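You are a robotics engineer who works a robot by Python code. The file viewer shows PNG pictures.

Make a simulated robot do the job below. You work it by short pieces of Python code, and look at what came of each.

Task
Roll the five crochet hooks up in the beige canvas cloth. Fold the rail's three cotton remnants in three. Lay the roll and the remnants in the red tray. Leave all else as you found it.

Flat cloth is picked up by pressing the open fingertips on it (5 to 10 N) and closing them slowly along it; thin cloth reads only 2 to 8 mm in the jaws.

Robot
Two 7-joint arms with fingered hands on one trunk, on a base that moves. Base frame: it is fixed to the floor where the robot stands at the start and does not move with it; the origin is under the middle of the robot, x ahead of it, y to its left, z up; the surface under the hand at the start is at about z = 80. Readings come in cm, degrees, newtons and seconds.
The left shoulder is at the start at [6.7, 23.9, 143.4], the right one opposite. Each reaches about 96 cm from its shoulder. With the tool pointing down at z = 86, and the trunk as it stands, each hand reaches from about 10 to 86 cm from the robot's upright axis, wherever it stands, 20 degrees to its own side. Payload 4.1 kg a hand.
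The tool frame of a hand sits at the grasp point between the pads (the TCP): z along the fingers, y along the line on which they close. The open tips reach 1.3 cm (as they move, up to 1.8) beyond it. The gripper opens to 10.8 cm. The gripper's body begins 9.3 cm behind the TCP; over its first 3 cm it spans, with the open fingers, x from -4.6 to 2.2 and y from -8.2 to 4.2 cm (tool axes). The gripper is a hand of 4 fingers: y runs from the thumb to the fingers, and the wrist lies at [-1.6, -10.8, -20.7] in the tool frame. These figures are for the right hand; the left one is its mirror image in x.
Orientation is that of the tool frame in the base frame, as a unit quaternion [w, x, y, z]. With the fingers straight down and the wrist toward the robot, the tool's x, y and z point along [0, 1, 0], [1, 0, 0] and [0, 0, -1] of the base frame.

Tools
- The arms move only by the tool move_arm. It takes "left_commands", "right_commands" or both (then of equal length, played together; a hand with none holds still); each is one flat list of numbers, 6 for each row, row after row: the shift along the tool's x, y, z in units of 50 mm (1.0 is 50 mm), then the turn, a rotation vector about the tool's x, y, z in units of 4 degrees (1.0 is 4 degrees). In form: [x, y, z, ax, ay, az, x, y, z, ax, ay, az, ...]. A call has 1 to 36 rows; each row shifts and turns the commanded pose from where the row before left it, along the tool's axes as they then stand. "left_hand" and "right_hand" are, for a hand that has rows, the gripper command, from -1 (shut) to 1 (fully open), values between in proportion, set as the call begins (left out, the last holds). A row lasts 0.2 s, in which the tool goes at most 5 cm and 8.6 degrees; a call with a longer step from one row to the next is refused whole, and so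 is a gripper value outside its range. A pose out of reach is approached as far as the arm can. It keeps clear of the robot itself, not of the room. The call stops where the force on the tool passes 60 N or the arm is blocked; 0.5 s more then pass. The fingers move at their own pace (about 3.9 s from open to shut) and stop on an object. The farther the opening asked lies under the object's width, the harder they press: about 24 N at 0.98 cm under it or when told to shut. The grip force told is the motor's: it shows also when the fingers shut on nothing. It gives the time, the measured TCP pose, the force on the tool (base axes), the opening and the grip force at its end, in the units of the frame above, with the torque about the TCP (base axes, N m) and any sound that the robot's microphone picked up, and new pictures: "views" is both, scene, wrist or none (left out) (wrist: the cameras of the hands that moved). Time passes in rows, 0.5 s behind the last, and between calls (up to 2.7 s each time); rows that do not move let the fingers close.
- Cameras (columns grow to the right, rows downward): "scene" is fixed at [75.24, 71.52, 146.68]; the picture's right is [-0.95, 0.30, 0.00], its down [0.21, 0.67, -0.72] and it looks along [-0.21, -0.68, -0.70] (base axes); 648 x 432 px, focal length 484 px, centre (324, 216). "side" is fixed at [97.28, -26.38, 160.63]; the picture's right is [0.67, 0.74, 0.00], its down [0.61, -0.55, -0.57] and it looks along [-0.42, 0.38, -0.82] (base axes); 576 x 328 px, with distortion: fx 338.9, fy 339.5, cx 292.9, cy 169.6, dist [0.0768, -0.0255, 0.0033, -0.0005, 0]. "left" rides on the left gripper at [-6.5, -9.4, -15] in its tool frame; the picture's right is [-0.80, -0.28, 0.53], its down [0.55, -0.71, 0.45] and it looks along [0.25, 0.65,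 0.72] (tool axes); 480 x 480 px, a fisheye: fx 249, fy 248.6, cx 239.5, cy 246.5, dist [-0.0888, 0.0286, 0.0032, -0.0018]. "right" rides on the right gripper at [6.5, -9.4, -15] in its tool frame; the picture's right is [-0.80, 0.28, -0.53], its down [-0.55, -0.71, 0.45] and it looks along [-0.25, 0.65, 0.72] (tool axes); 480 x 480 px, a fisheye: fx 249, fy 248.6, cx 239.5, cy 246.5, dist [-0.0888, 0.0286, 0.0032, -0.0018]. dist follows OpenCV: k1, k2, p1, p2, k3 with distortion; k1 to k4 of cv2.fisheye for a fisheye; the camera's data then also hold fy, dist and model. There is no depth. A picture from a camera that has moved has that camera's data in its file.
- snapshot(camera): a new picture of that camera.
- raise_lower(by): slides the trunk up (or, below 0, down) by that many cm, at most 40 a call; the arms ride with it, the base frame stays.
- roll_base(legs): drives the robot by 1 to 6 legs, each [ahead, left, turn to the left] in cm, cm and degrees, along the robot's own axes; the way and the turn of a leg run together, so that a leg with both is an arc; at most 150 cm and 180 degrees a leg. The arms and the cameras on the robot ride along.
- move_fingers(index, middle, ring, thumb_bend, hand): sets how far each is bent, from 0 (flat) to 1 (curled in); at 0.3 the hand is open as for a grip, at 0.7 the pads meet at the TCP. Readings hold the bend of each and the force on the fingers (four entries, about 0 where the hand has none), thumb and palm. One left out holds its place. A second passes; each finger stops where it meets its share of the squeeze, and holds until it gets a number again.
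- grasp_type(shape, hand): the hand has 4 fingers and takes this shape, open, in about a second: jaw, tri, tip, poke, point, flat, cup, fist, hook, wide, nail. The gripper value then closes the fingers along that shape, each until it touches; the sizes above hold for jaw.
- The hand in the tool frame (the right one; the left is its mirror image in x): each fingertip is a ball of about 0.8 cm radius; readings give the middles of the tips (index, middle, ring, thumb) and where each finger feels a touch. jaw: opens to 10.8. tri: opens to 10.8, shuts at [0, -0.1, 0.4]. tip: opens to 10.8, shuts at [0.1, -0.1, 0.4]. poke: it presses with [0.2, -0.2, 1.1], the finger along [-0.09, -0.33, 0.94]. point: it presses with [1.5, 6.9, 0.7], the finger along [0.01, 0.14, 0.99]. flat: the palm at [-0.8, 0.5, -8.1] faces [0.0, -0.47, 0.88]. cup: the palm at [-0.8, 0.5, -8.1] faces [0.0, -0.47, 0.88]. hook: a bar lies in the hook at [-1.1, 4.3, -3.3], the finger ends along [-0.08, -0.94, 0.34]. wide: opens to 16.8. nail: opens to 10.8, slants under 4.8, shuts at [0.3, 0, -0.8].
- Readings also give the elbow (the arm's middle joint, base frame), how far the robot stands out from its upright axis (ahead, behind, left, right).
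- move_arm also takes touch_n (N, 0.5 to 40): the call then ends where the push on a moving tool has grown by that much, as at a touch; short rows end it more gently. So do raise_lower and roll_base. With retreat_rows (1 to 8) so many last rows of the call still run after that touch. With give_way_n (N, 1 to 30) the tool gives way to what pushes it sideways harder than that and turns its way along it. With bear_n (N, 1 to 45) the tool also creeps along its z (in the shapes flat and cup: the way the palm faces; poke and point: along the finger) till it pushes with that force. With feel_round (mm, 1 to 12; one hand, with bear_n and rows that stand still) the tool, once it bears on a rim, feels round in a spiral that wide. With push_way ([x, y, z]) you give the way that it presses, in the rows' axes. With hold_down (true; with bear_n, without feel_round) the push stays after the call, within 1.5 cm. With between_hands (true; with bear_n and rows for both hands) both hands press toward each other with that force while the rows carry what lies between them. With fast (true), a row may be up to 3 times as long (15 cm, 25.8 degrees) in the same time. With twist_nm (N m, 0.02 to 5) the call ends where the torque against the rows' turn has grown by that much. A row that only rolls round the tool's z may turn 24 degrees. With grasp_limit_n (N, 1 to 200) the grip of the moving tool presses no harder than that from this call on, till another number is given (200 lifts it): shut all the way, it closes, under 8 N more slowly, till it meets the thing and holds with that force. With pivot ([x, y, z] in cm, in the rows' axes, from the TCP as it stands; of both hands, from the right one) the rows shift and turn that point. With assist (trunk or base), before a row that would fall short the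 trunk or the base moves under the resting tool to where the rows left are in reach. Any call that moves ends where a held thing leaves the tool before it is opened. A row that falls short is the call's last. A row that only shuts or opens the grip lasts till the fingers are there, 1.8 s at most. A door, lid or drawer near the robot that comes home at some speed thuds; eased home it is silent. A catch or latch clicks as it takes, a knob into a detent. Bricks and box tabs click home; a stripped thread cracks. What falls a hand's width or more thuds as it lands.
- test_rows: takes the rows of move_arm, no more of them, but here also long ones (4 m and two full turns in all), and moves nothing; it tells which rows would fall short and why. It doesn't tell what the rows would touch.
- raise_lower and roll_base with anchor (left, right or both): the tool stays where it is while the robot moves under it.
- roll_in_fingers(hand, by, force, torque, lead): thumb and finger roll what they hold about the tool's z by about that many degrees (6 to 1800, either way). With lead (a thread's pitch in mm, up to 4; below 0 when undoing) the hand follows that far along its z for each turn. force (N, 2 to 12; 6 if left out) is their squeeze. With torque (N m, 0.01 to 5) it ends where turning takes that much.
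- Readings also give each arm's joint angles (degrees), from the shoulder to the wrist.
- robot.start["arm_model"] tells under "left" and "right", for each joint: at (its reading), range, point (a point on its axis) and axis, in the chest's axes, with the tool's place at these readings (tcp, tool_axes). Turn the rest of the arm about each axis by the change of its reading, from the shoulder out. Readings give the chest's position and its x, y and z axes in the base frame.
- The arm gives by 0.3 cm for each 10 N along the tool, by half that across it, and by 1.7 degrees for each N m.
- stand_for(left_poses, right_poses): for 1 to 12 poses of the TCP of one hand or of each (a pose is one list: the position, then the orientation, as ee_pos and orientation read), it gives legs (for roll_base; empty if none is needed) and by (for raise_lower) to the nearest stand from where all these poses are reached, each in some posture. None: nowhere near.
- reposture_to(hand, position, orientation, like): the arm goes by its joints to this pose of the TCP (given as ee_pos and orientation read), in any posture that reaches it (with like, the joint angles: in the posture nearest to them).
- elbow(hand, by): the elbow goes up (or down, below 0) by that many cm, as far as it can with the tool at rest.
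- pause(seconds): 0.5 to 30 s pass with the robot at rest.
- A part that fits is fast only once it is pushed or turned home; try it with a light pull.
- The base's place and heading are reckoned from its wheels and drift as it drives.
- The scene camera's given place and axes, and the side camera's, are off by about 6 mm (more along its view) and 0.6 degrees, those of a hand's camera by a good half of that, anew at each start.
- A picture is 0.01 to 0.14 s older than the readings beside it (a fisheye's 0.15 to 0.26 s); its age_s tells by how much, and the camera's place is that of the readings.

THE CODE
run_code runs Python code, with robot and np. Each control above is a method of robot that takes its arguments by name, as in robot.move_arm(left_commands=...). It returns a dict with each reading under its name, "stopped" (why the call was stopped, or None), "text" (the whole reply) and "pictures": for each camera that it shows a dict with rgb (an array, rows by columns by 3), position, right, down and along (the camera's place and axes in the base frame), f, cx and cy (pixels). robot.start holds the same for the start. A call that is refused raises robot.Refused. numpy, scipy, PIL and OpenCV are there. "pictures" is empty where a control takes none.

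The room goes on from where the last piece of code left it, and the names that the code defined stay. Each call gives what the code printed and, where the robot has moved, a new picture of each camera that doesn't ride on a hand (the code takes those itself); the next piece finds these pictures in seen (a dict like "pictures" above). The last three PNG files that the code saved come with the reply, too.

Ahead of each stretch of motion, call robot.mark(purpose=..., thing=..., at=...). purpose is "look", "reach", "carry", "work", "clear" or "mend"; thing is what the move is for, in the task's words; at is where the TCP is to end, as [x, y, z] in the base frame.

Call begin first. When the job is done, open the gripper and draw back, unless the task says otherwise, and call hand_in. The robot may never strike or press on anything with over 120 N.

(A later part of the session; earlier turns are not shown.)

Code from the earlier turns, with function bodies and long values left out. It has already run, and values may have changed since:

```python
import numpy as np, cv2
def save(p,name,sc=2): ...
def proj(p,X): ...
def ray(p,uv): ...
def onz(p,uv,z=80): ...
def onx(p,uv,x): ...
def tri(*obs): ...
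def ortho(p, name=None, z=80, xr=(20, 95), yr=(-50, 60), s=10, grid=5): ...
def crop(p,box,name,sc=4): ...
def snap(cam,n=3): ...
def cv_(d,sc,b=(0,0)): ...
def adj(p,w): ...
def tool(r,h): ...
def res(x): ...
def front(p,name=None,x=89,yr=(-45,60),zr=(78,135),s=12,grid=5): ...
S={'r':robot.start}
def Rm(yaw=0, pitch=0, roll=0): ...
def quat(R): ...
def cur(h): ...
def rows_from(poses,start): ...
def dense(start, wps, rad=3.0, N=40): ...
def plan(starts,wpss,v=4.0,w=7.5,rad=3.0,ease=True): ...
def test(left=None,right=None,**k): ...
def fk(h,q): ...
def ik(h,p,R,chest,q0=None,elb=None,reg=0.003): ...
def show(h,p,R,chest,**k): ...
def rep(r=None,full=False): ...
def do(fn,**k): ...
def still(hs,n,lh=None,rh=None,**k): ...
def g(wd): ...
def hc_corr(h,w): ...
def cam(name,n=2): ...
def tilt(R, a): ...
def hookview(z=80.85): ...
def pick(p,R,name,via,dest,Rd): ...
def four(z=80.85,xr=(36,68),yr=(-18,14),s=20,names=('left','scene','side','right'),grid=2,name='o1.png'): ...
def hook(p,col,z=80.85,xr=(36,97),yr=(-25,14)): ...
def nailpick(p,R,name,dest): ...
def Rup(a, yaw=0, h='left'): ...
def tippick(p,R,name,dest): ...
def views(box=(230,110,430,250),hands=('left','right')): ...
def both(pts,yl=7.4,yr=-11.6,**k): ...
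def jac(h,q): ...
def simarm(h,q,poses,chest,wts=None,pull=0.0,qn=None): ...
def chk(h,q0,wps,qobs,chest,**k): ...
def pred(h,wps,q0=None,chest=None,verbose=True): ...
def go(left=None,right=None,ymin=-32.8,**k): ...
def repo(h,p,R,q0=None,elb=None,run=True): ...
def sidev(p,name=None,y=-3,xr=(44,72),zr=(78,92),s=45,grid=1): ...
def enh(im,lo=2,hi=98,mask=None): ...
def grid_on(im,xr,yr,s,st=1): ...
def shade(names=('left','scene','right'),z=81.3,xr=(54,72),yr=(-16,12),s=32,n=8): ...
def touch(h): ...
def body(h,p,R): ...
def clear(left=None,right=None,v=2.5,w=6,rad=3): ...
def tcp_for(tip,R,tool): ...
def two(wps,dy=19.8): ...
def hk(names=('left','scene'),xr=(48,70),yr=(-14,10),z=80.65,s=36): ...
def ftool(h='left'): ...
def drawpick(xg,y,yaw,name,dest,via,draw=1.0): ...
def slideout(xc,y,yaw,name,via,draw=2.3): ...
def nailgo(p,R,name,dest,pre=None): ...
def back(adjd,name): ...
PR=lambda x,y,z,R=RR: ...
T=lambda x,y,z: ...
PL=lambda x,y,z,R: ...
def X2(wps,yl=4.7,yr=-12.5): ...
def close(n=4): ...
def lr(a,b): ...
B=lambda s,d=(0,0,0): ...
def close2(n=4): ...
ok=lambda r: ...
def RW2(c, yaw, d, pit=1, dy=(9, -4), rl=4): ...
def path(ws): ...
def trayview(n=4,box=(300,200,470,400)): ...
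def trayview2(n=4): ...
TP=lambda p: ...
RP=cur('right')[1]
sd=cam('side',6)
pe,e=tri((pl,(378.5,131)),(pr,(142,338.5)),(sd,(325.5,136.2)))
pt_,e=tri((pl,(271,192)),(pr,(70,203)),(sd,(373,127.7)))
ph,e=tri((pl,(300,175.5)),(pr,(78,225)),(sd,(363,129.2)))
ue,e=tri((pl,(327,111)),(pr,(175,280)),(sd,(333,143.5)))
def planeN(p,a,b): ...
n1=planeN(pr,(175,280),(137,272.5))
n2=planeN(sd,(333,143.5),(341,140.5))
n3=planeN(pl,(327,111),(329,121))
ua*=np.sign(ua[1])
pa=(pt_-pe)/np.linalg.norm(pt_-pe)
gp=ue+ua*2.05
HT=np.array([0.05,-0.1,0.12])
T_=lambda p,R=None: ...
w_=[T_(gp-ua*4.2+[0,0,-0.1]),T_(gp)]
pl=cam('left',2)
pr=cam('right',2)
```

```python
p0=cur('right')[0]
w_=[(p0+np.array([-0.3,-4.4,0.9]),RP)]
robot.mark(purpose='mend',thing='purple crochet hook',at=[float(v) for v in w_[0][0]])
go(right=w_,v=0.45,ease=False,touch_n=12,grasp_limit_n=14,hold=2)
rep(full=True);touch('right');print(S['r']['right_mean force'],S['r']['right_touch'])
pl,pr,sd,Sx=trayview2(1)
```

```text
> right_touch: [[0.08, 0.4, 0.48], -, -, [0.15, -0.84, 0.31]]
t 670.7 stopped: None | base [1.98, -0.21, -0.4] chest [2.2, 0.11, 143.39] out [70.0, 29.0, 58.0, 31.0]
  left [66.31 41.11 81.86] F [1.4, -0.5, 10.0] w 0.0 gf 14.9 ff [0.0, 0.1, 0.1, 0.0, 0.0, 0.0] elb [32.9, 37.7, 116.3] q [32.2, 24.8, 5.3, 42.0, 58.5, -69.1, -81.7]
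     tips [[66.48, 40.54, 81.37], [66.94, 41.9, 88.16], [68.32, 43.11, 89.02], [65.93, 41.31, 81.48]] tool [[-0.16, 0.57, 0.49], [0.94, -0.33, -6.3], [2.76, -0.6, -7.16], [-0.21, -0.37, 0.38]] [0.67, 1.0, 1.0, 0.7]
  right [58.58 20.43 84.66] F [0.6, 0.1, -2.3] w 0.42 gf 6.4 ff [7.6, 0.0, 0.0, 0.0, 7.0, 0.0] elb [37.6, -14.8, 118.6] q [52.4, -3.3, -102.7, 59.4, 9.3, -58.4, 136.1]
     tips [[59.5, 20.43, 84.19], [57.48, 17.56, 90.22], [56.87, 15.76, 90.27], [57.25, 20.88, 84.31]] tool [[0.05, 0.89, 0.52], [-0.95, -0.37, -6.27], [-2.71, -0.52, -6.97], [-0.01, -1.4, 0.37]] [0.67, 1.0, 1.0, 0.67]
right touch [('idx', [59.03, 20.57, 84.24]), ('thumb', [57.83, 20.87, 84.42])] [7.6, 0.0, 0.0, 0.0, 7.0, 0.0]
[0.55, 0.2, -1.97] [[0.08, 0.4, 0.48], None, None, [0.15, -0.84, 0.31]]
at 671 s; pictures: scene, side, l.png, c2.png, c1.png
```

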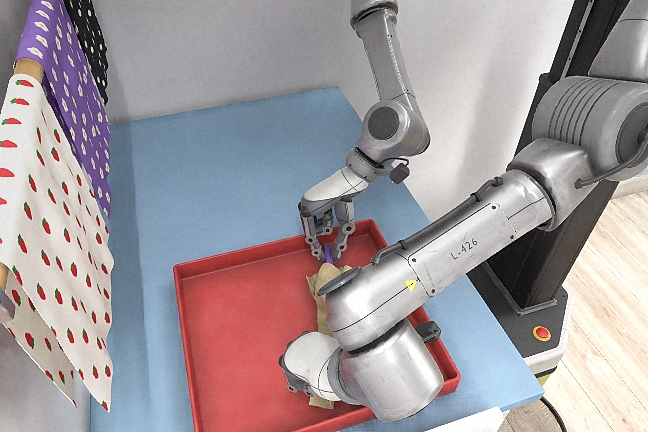

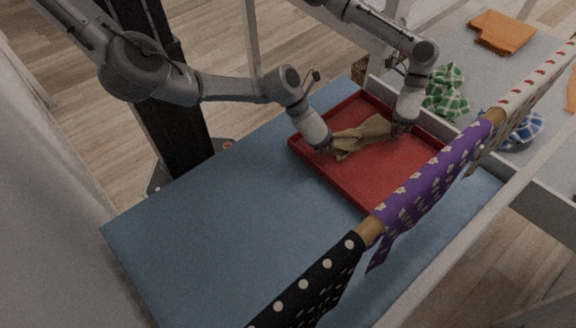

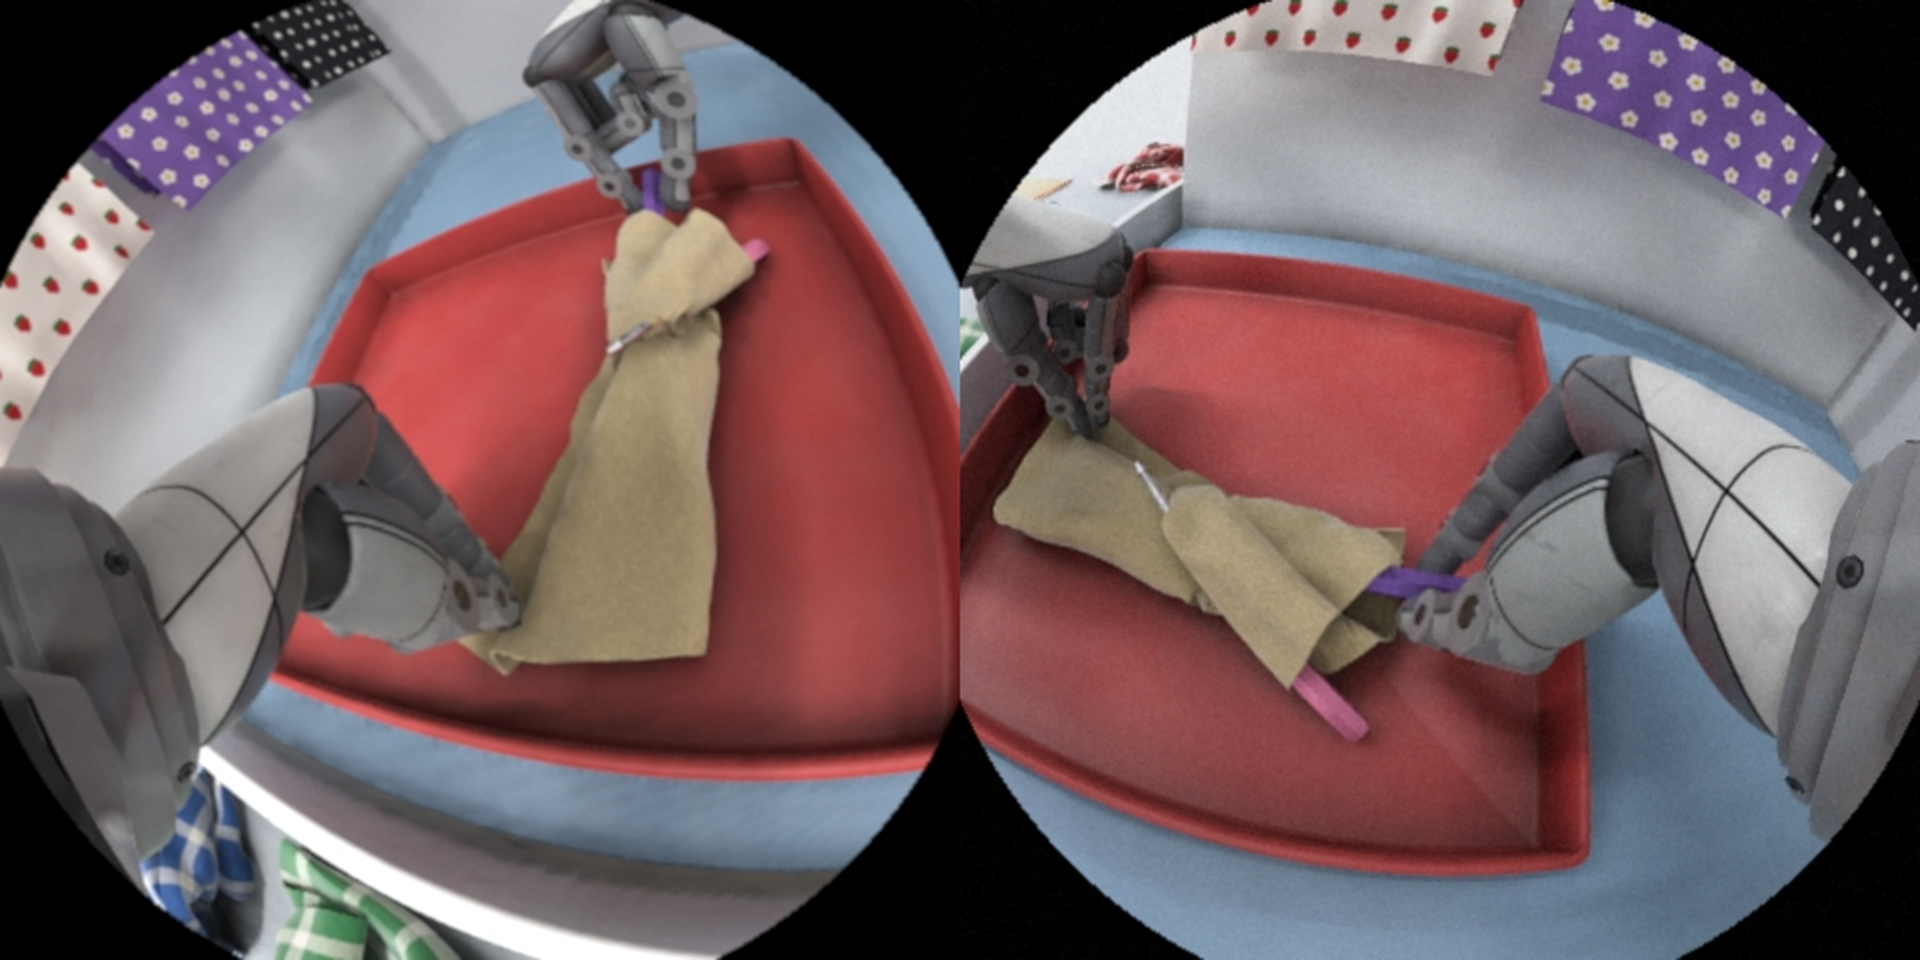

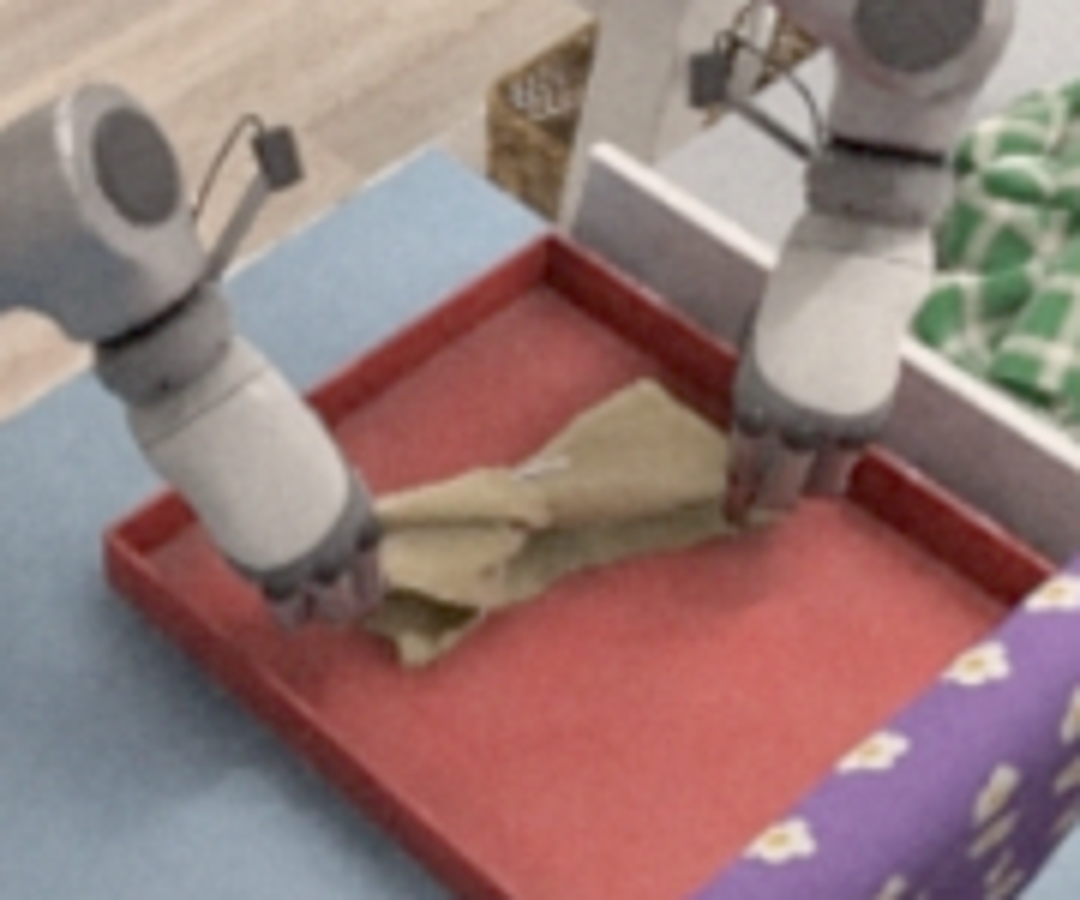

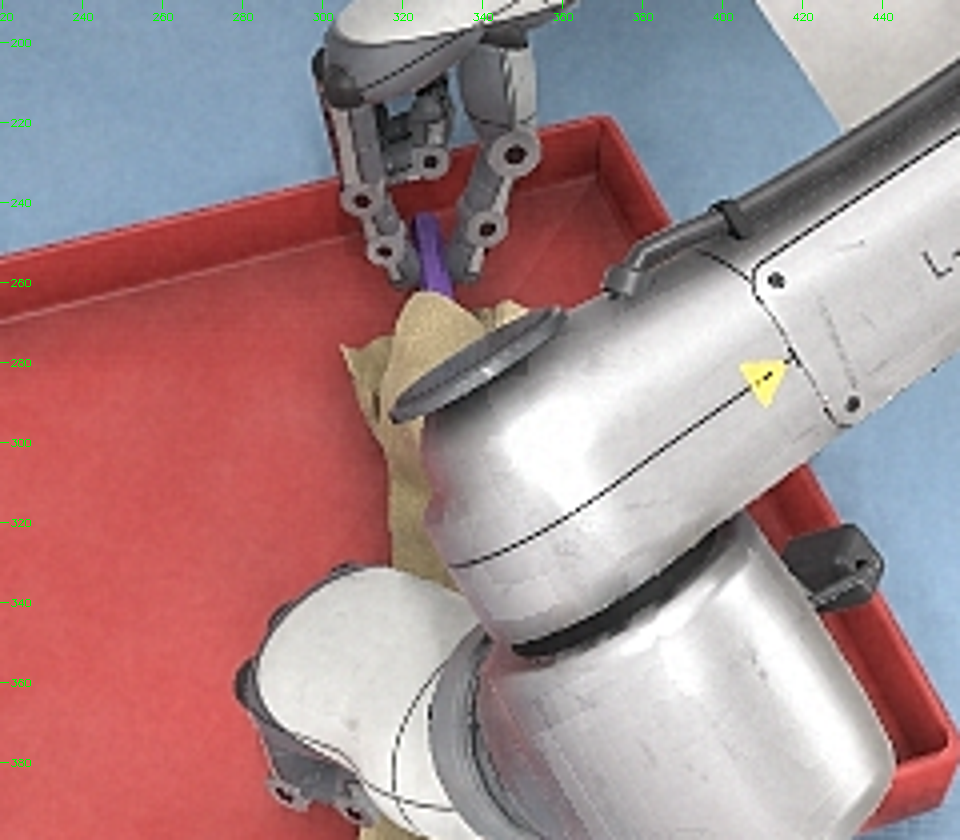

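```python
p0=cur('right')[0]
w_=[(p0+np.array([-0.7,-5,1.3]),RP)]
robot.mark(purpose='mend',thing='purple crochet hook',at=[float(v) for v in w_[0][0]])
go(right=w_,v=0.45,ease=False,touch_n=12,hold=2)
rep(full=True);touch('right');print(S['r']['right_mean force'],S['r']['right_touch'])
pl,pr,sd,Sx=trayview2(1)
```

```text
> right_touch: [[0.18, 0.41, 0.41], -, -, [0.14, -0.74, 0.34]]
t 674.7 stopped: None | base [1.98, -0.21, -0.4] chest [2.21, 0.08, 143.34] out [70.0, 29.0, 58.0, 30.0]
  left [66.31 41.09 81.86] F [1.3, -1.0, 10.3] w 0.0 gf 14.5 ff [0.0, 0.0, 0.0, 0.0, 0.1, 0.1] elb [32.9, 37.7, 116.2] q [32.1, 24.8, 5.3, 42.2, 58.5, -69.2, -81.6]
     tips [[66.48, 40.52, 81.37], [66.94, 41.88, 88.16], [68.32, 43.09, 89.02], [65.93, 41.29, 81.48]] tool [[-0.16, 0.57, 0.49], [0.94, -0.33, -6.3], [2.76, -0.6, -7.16], [-0.21, -0.37, 0.38]] [0.67, 1.0, 1.0, 0.7]
  right [57.77 15.42 85.93] F [-0.9, 2.5, -1.5] w 0.18 gf 6.3 ff [6.9, 0.1, 0.0, 0.0, 6.4, 0.0] elb [39.1, -20.8, 118.8] q [51.9, 6.0, -101.6, 73.1, 6.8, -63.2, 137.0]
     tips [[58.68, 15.41, 85.45], [56.69, 12.54, 91.49], [56.07, 10.75, 91.54], [56.44, 15.89, 85.59]] tool [[0.05, 0.89, 0.52], [-0.95, -0.37, -6.27], [-2.71, -0.52, -6.97], [-0.01, -1.4, 0.37]] [0.66, 1.0, 1.0, 0.68]
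right touch [('idx', [58.24, 15.62, 85.6]), ('thumb', [57.11, 15.85, 85.67])] [6.9, 0.1, 0.0, 0.0, 6.4, 0.0]
[0.79, 2.87, -1.14] [[0.18, 0.41, 0.41], None, None, [0.14, -0.74, 0.34]]
at 675 s; pictures: scene, side, l.png, c2.png, c1.png
```

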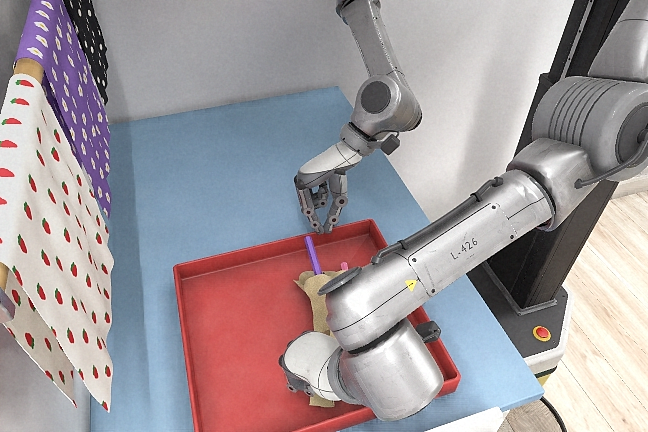

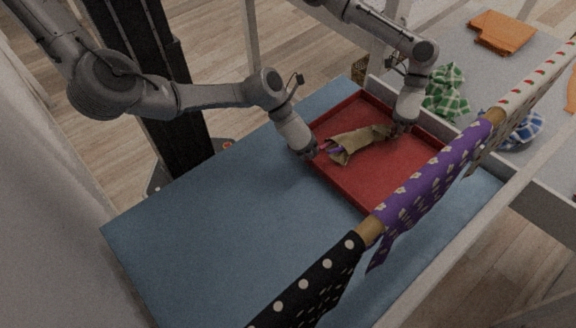

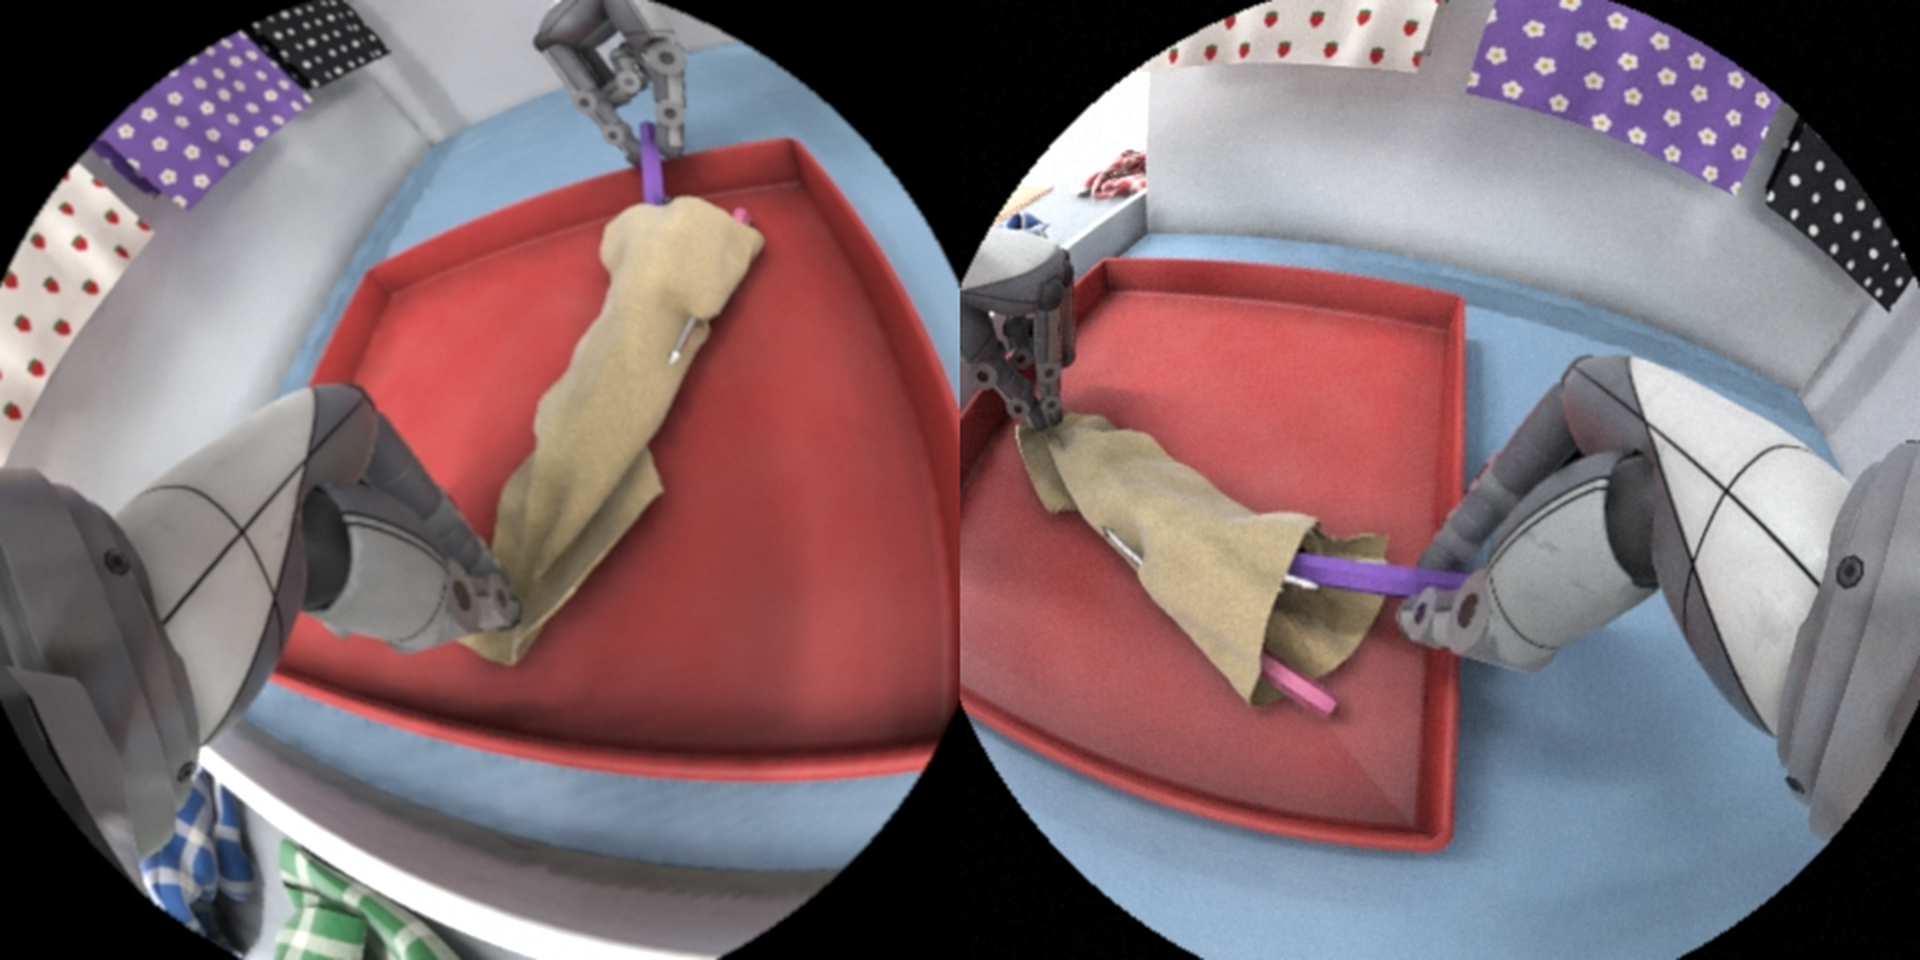

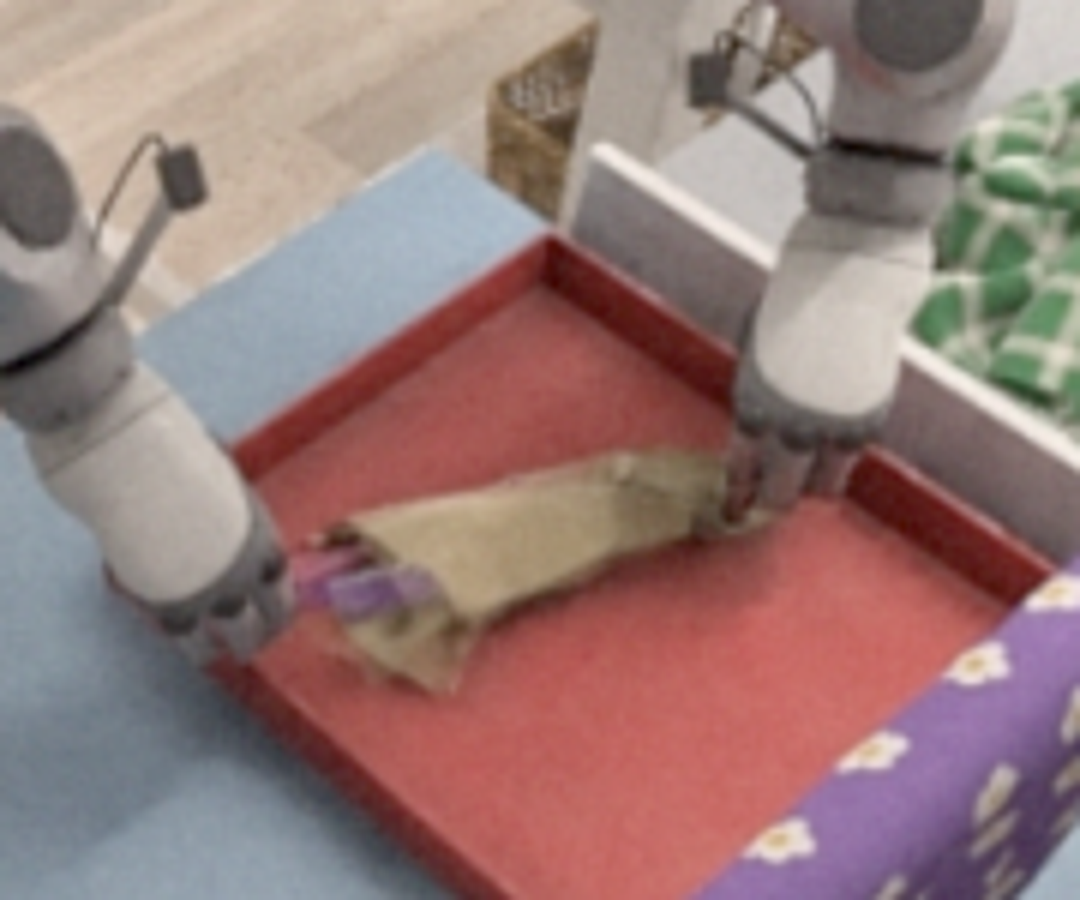

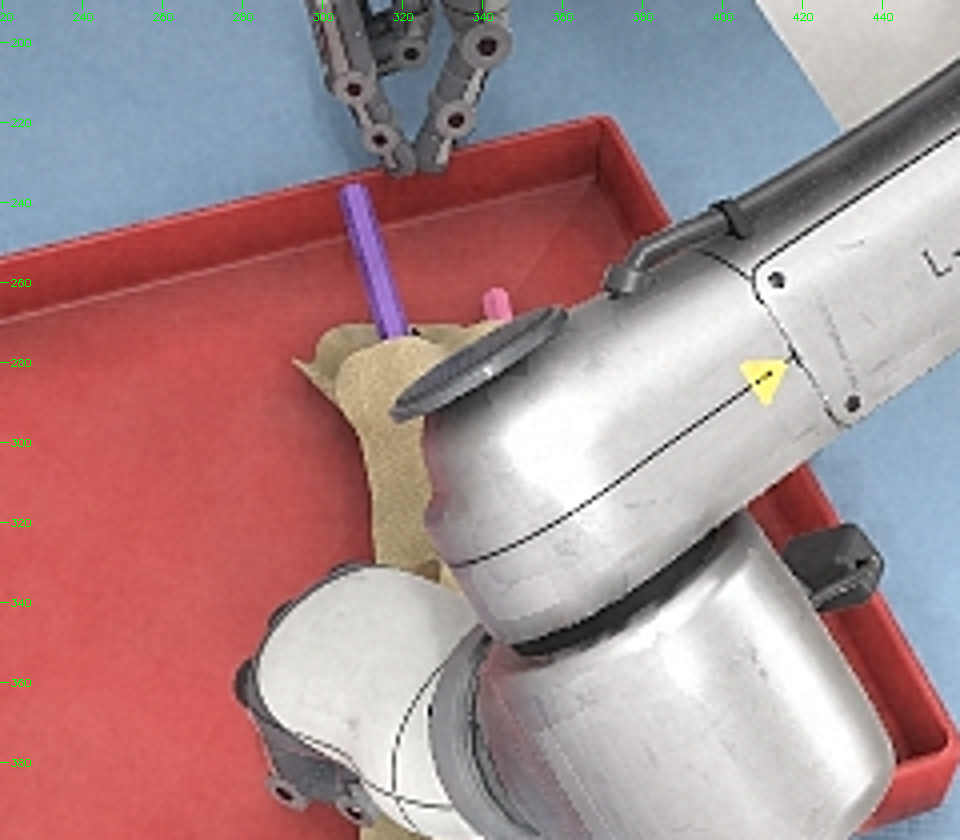

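```python
pl=cam('left',3);pr=cam('right',3);sd=cam('side',6);Sx=cam('scene',3)
crop(pl,(230,60,400,340),'a.png',4);crop(pr,(20,190,260,380),'b.png',5)
q=dict(sd);q['rgb']=np.clip((sd['rgb']/255.)**0.7*330,0,255).astype(np.uint8);crop(q,(305,110,410,175),'c.png',11)
```

```text
at 676 s; pictures: a.png, b.png, c.png
```

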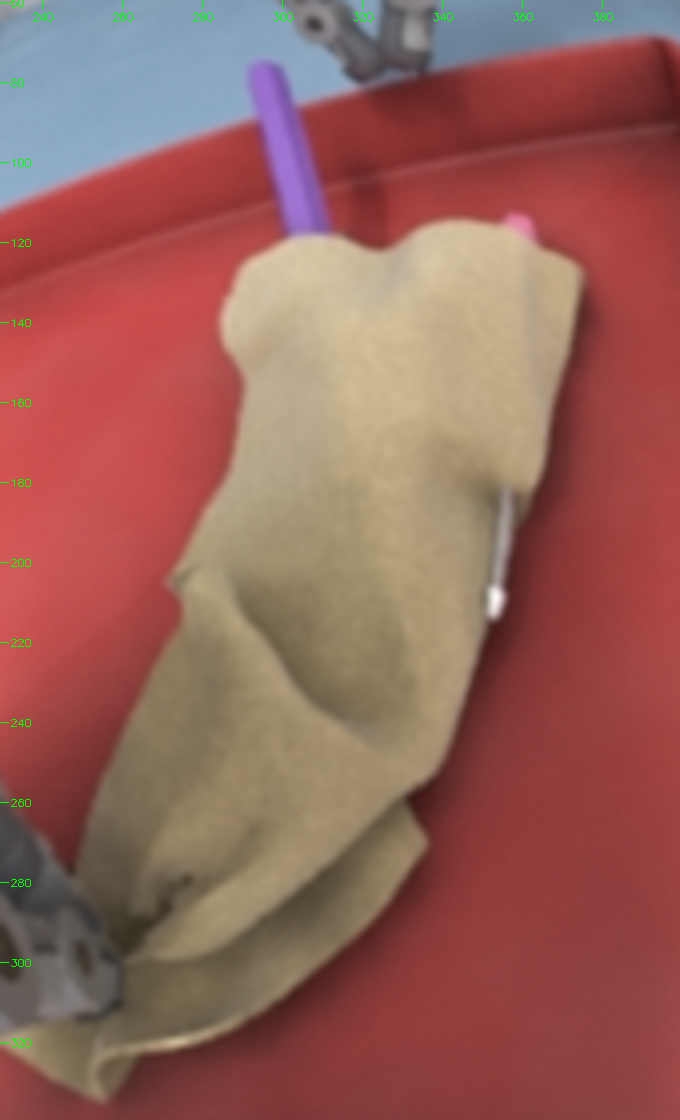

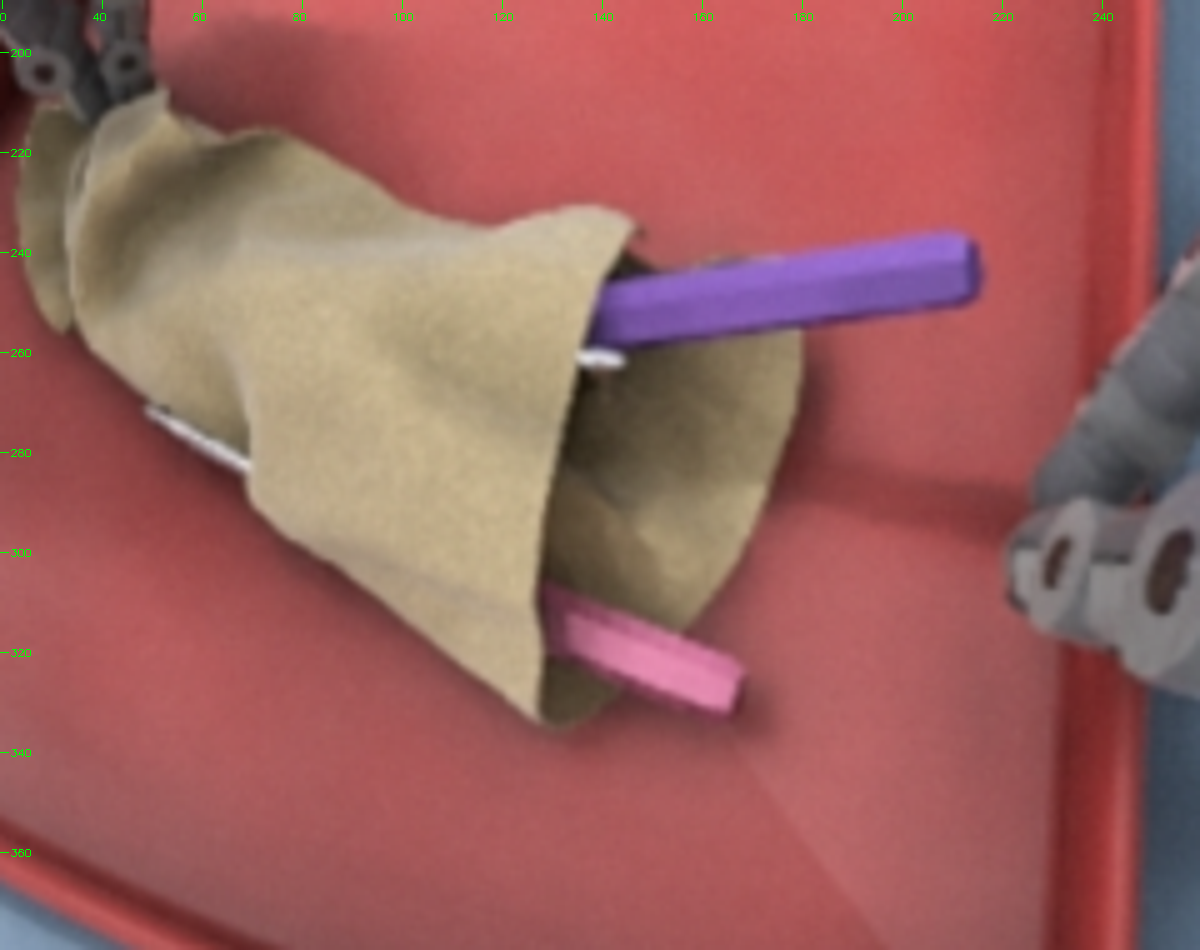

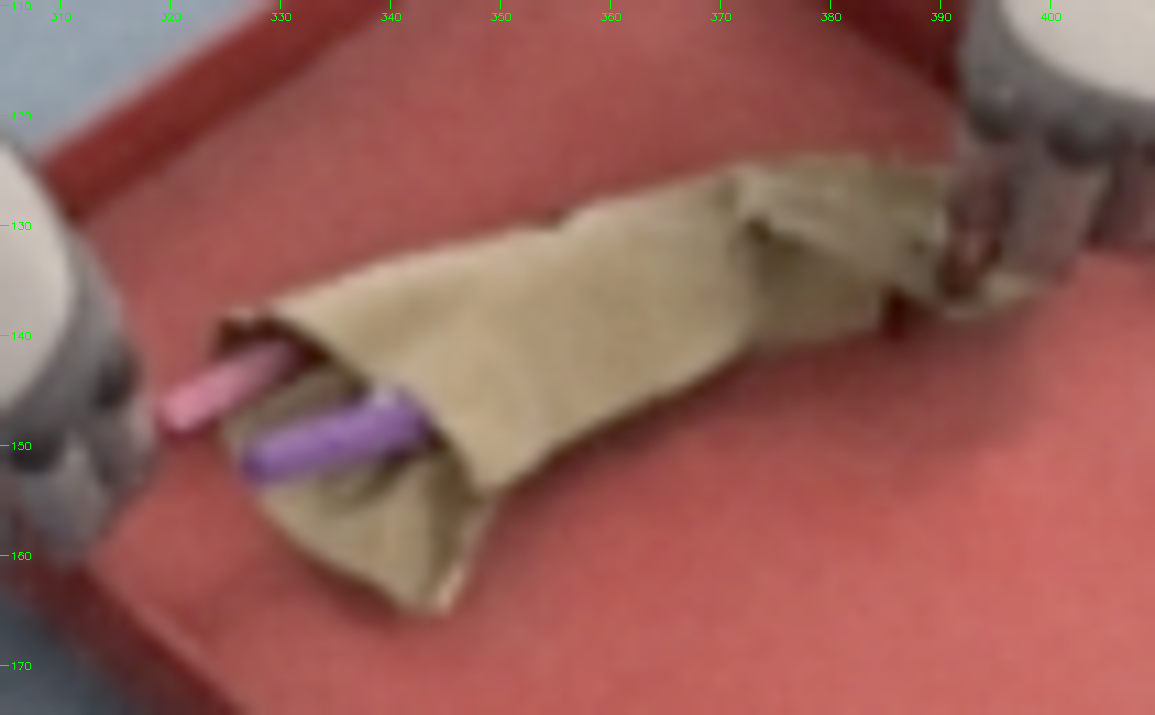

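```python
ue,e=tri((pl,(295.5,77)),(pr,(213.5,243)),(sd,(327,152)),(Sx,(307.3,237)));print('purple end',ue,e)
n1=planeN(pr,(213.5,243),(140,252.5));n2=planeN(sd,(327,152),(342,147.5));n3=planeN(pl,(295.5,77),(306.5,118));n4=planeN(Sx,(307.3,237),(318,273))
ua=np.linalg.svd(np.array([n1,n2,n3,n4]))[2][2];ua*=np.sign(ua[1]);print('purple axis',ua,[proj(pr,ue+ua*s).round(0) for s in(2,4,5,6,7)],ue+ua*14)
print('3rd tip',tri((pr,(144,261.5)),(sd,(338.5,145.7))))
pe,e=tri((pl,(358.5,116)),(pr,(167,327.5)),(sd,(319.5,147.5)));print('pink end',pe,e)
pt_,e=tri((pl,(353,213.5)),(pr,(48.5,271)));print('pink tip',pt_,e,np.linalg.norm(pt_-pe))
```

```text
purple end [61.01 17.81 87.06] [0.09, 0.09, 0.18, 0.05]
purple axis [-5.54757229e-04  8.89568599e-01 -4.56801270e-01] [array([190., 247.]), array([169., 250.]), array([159., 252.]), array([149., 253.]), array([140., 254.])] [61.0022334  30.26396038 80.66478222]
3rd tip (array([60.05, 23.42, 84.33]), [0.04, 0.04])
pink end [55.52 20.65 81.36] [0.13, 0.1, 0.17]
pink tip [57.95 34.48 81.71] [0.03, 0.03] 14.046220132120952
at 676 s; pictures: none, as the robot has not moved
```

```python
HJ=np.array([0.05,-0.05,0.05])
gp=ue+ua*3.9
for yw,rl in[(0,-15),(-3,-20),(0,-8),(-6,-15)]:
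    R=Rm(yw,0,rl)
    w_=[(tcp_for(gp-ua*6.3+[0,0,0.6],R,HJ),R),(tcp_for(gp,R,HJ),R),(tcp_for(gp+[-1,-12,2],Rm(-10,0,0),HJ),Rm(-10,0,0))]
    print(yw,rl,test(None,w_)['text'][:120].replace('\n',' '));pred('right',w_[:2]);pred('right',w_);clear(None,w_[:2])
```

```text
0 -15 every row is in reach right fingertips at the last pose, as now bent (base frame): [[60.6, 9.3, 86.9], [59.6, 8.3, 93.3]
right q [  70.  -32. -155.   26.   87.  -52.   98.] elbow [ 32.7   1.8 125.6] elbow y range -19.9 1.8 zmin 119.4 wrist y 10.5 24.4 zmin 105.6
right q [  59.    8. -103.   75.   23.  -72.  119.] elbow [ 42.4 -20.4 122.9] elbow y range -20.4 -2.4 zmin 119.4 wrist y 9.5 23.1 zmin 105.6
clear [21.6 21.2 20.1 19.  17.9 16.7 15.  12.5 10.5  9.6]
-3 -20 right hand would fall short: row 4, 5 (row 4: the arm would meet the robot's body; short by 0.4 cm and 3.0 degrees; anot
right q [ 100.  -27. -147.   68.   85.  -49.  122.] elbow [ 37.5   4.1 139.5] elbow y range -19.9 5.8 zmin 119.4 wrist y 10.5 24.4 zmin 105.5
right q [  38.  -47. -121.  -42.   71.  -29.   59.] elbow [ 17.7   6.9 121.8] elbow y range -19.9 6.9 zmin 119.4 wrist y 9.5 24.7 zmin 105.6
clear [21.6 20.9 19.5 18.2 16.9 15.4 13.6 11.   8.9  7.8]
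0 -8 every row is in reach right fingertips at the last pose, as now bent (base frame): [[60.6, 9.3, 86.9], [59.6, 8.3, 93.3]
right q [  60.  -21. -111.   32.   38.  -59.   98.] elbow [ 34.9  -3.3 122.4] elbow y range -20.0 -3.3 zmin 119.4 wrist y 10.4 22.5 zmin 105.6
right q [  60.    8. -105.   76.   24.  -72.  120.] elbow [ 42.7 -20.2 123.3] elbow y range -20.2 -6.3 zmin 119.5 wrist y 9.5 21.0 zmin 105.6
clear [21.6 21.2 20.5 19.5 18.4 16.7 14.3 12.3 11.3]
-6 -15 right hand would fall short: row 4 (row 4: the arm would meet the robot's body; short by 0.5 cm and 2.0 degrees; another
right q [  95.  -17. -161.   73.  100.  -61.  130.] elbow [ 42.4  -2.  138.9] elbow y range -19.9 -0.3 zmin 119.4 wrist y 6.8 24.7 zmin 105.6
right q [ 26.  -8. -52.  65. -20. -73.  75.] elbow [ 26.2 -15.  110. ] elbow y range -19.8 0.5 zmin 110.0 wrist y 9.5 24.1 zmin 105.6
clear [21.6 20.8 19.4 17.9 16.4 14.5 11.7  9.5  8.4]
at 676 s; pictures: scene, side
```

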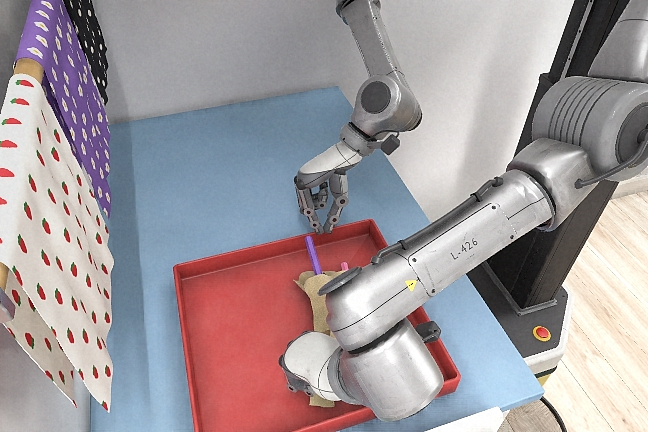

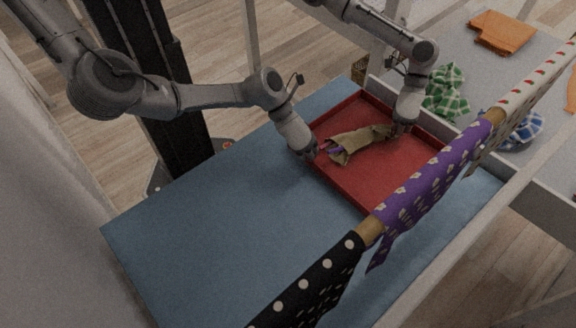

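```python
RJ=Rm(0,3,-8)
TJ=lambda p,R=None:(tcp_for(np.array(p,float),RJ if R is None else R,HJ),RJ if R is None else R)
robot.mark(purpose='mend',thing='purple crochet hook',at=[float(v) for v in gp])
do('grasp_type',shape='jaw',hand='right')
w_=[TJ(gp-ua*6.3+[0,0,0.5]),TJ(gp+[0,0,-0.1])]
go(right=w_,rh=g(3.0),v=1.1,w=4,rad=1.5,touch_n=8)
rep(full=True);touch('right')
pl=cam('left',2);pr=cam('right',2)
crop(pl,(230,20,400,200),'a.png',6);crop(pr,(130,200,320,370),'b.png',6)
```

```text
NOT RUN: right hand would fall short: row 14, 15 (row 14: the arm would meet the robot's body; short by 0.9 cm and 0.0 degrees; the last pose is in reach with the trunk moved by -10.0 cm; with assist the robot looks for a place from which the rows are in reach)
right fingertips at the last pose, as now bent (base frame): [[66.5, 21.9, 84.9], [66.9, 20.3, 85.3], [66.4, 18.5, 85.8], [55.2, 20.5, 84.8]]
Traceback (most recent call last):
  File "code248", line 6, in <module>
    go(right=w_,rh=g(3.0),v=1.1,w=4,rad=1.5,touch_n=8)
    ~~^^^^^^^^^^^^^^^^^^^^^^^^^^^^^^^^^^^^^^^^^^^^^^^^
  File "code51", line 12, in go
    return _go(left=left,right=right,**k)
  File "code11", line 27, in go
    if 'every row is in reach' not in t['text']: print('NOT RUN:',t['text']);raise RuntimeError('reach')
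                                                                             ^^^^^^^^^^^^^^^^^^^^^^^^^^^
RuntimeError: reach
at 677 s; pictures: scene, side
```

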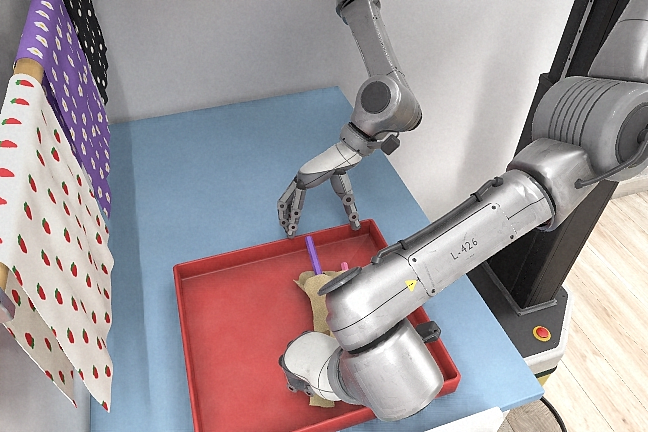

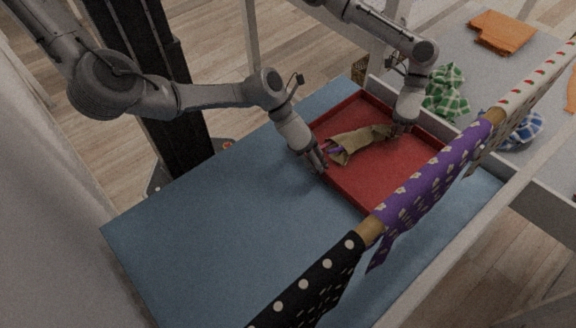

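```python
def ok(left=None,right=None,**k):
    hs=[h for h,x in(('left',left),('right',right)) if x];wp=[x for x in(left,right) if x]
    sts=[cur(h) for h in hs];ps=plan(sts,wp,v=k.get('v',4),w=k.get('w',7.5),rad=k.get('rad',3),ease=k.get('ease',True))
    cm={h+'_commands':rows_from(p,s) for h,p,s in zip(hs,ps,sts)}
    if len(list(cm.values())[0])>216: return test(left,right)['text'].startswith('every row')
    return 'every row is in reach' in robot.test_rows(**cm)['text']
for yw,pt,rl in[(3,0,-6),(3,0,-4),(3,0,-2),(4,0,0),(4,0,3)]:
    RJ=Rm(yw,pt,rl);w_=[TJ(gp-ua*6.3+[0,0,0.5]),TJ(gp+[0,0,-0.1])]
    if ok(None,w_,v=1.1,w=4,rad=1.5): break
print(yw,pt,rl)
go(right=w_,rh=g(3.0),v=1.1,w=4,rad=1.5,touch_n=8)
rep(full=True);touch('right')
pl=cam('left',2);pr=cam('right',2)
crop(pl,(230,20,400,200),'a.png',6);crop(pr,(130,200,320,370),'b.png',6)
```

```text
3 0 -4
t 681.9 stopped: None | base [1.98, -0.21, -0.4] chest [2.2, 0.16, 143.33] out [70.0, 29.0, 58.0, 32.0]
  left [66.32 41.11 81.86] F [1.4, -0.8, 9.7] w 0.0 gf 15.2 ff [0.1, 0.0, 0.1, 0.0, 0.0, 0.0] elb [32.8, 37.7, 116.2] q [32.1, 24.7, 5.3, 42.4, 58.4, -69.2, -81.5]
     tips [[66.49, 40.54, 81.37], [66.95, 41.9, 88.16], [68.33, 43.11, 89.02], [65.94, 41.31, 81.48]] tool [[-0.16, 0.57, 0.49], [0.94, -0.33, -6.3], [2.76, -0.6, -7.16], [-0.21, -0.37, 0.38]] [0.67, 1.0, 1.0, 0.7]
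  right [61.12 21.29 85.23] F [1.4, -2.2, -1.2] w 2.88 gf 0.1 ff [0.0, 0.0, 0.0, 0.0, 0.0, 0.0] elb [36.9, -6.9, 122.0] q [59.8, -14.6, -106.7, 42.3, 30.1, -57.5, 100.6]
     tips [[63.25, 22.22, 84.68], [63.31, 20.4, 84.92], [63.63, 18.74, 85.48], [58.84, 21.05, 84.97]] tool [[0.84, 2.18, 0.5], [-0.99, 2.13, 0.38], [-2.71, 2.35, -0.06], [-0.09, -2.29, 0.26]] [0.59, 0.59, 0.59, 0.59]
right touch [] [0.0, 0.0, 0.0, 0.0, 0.0, 0.0]
at 682 s; pictures: scene, side, a.png, b.png
```

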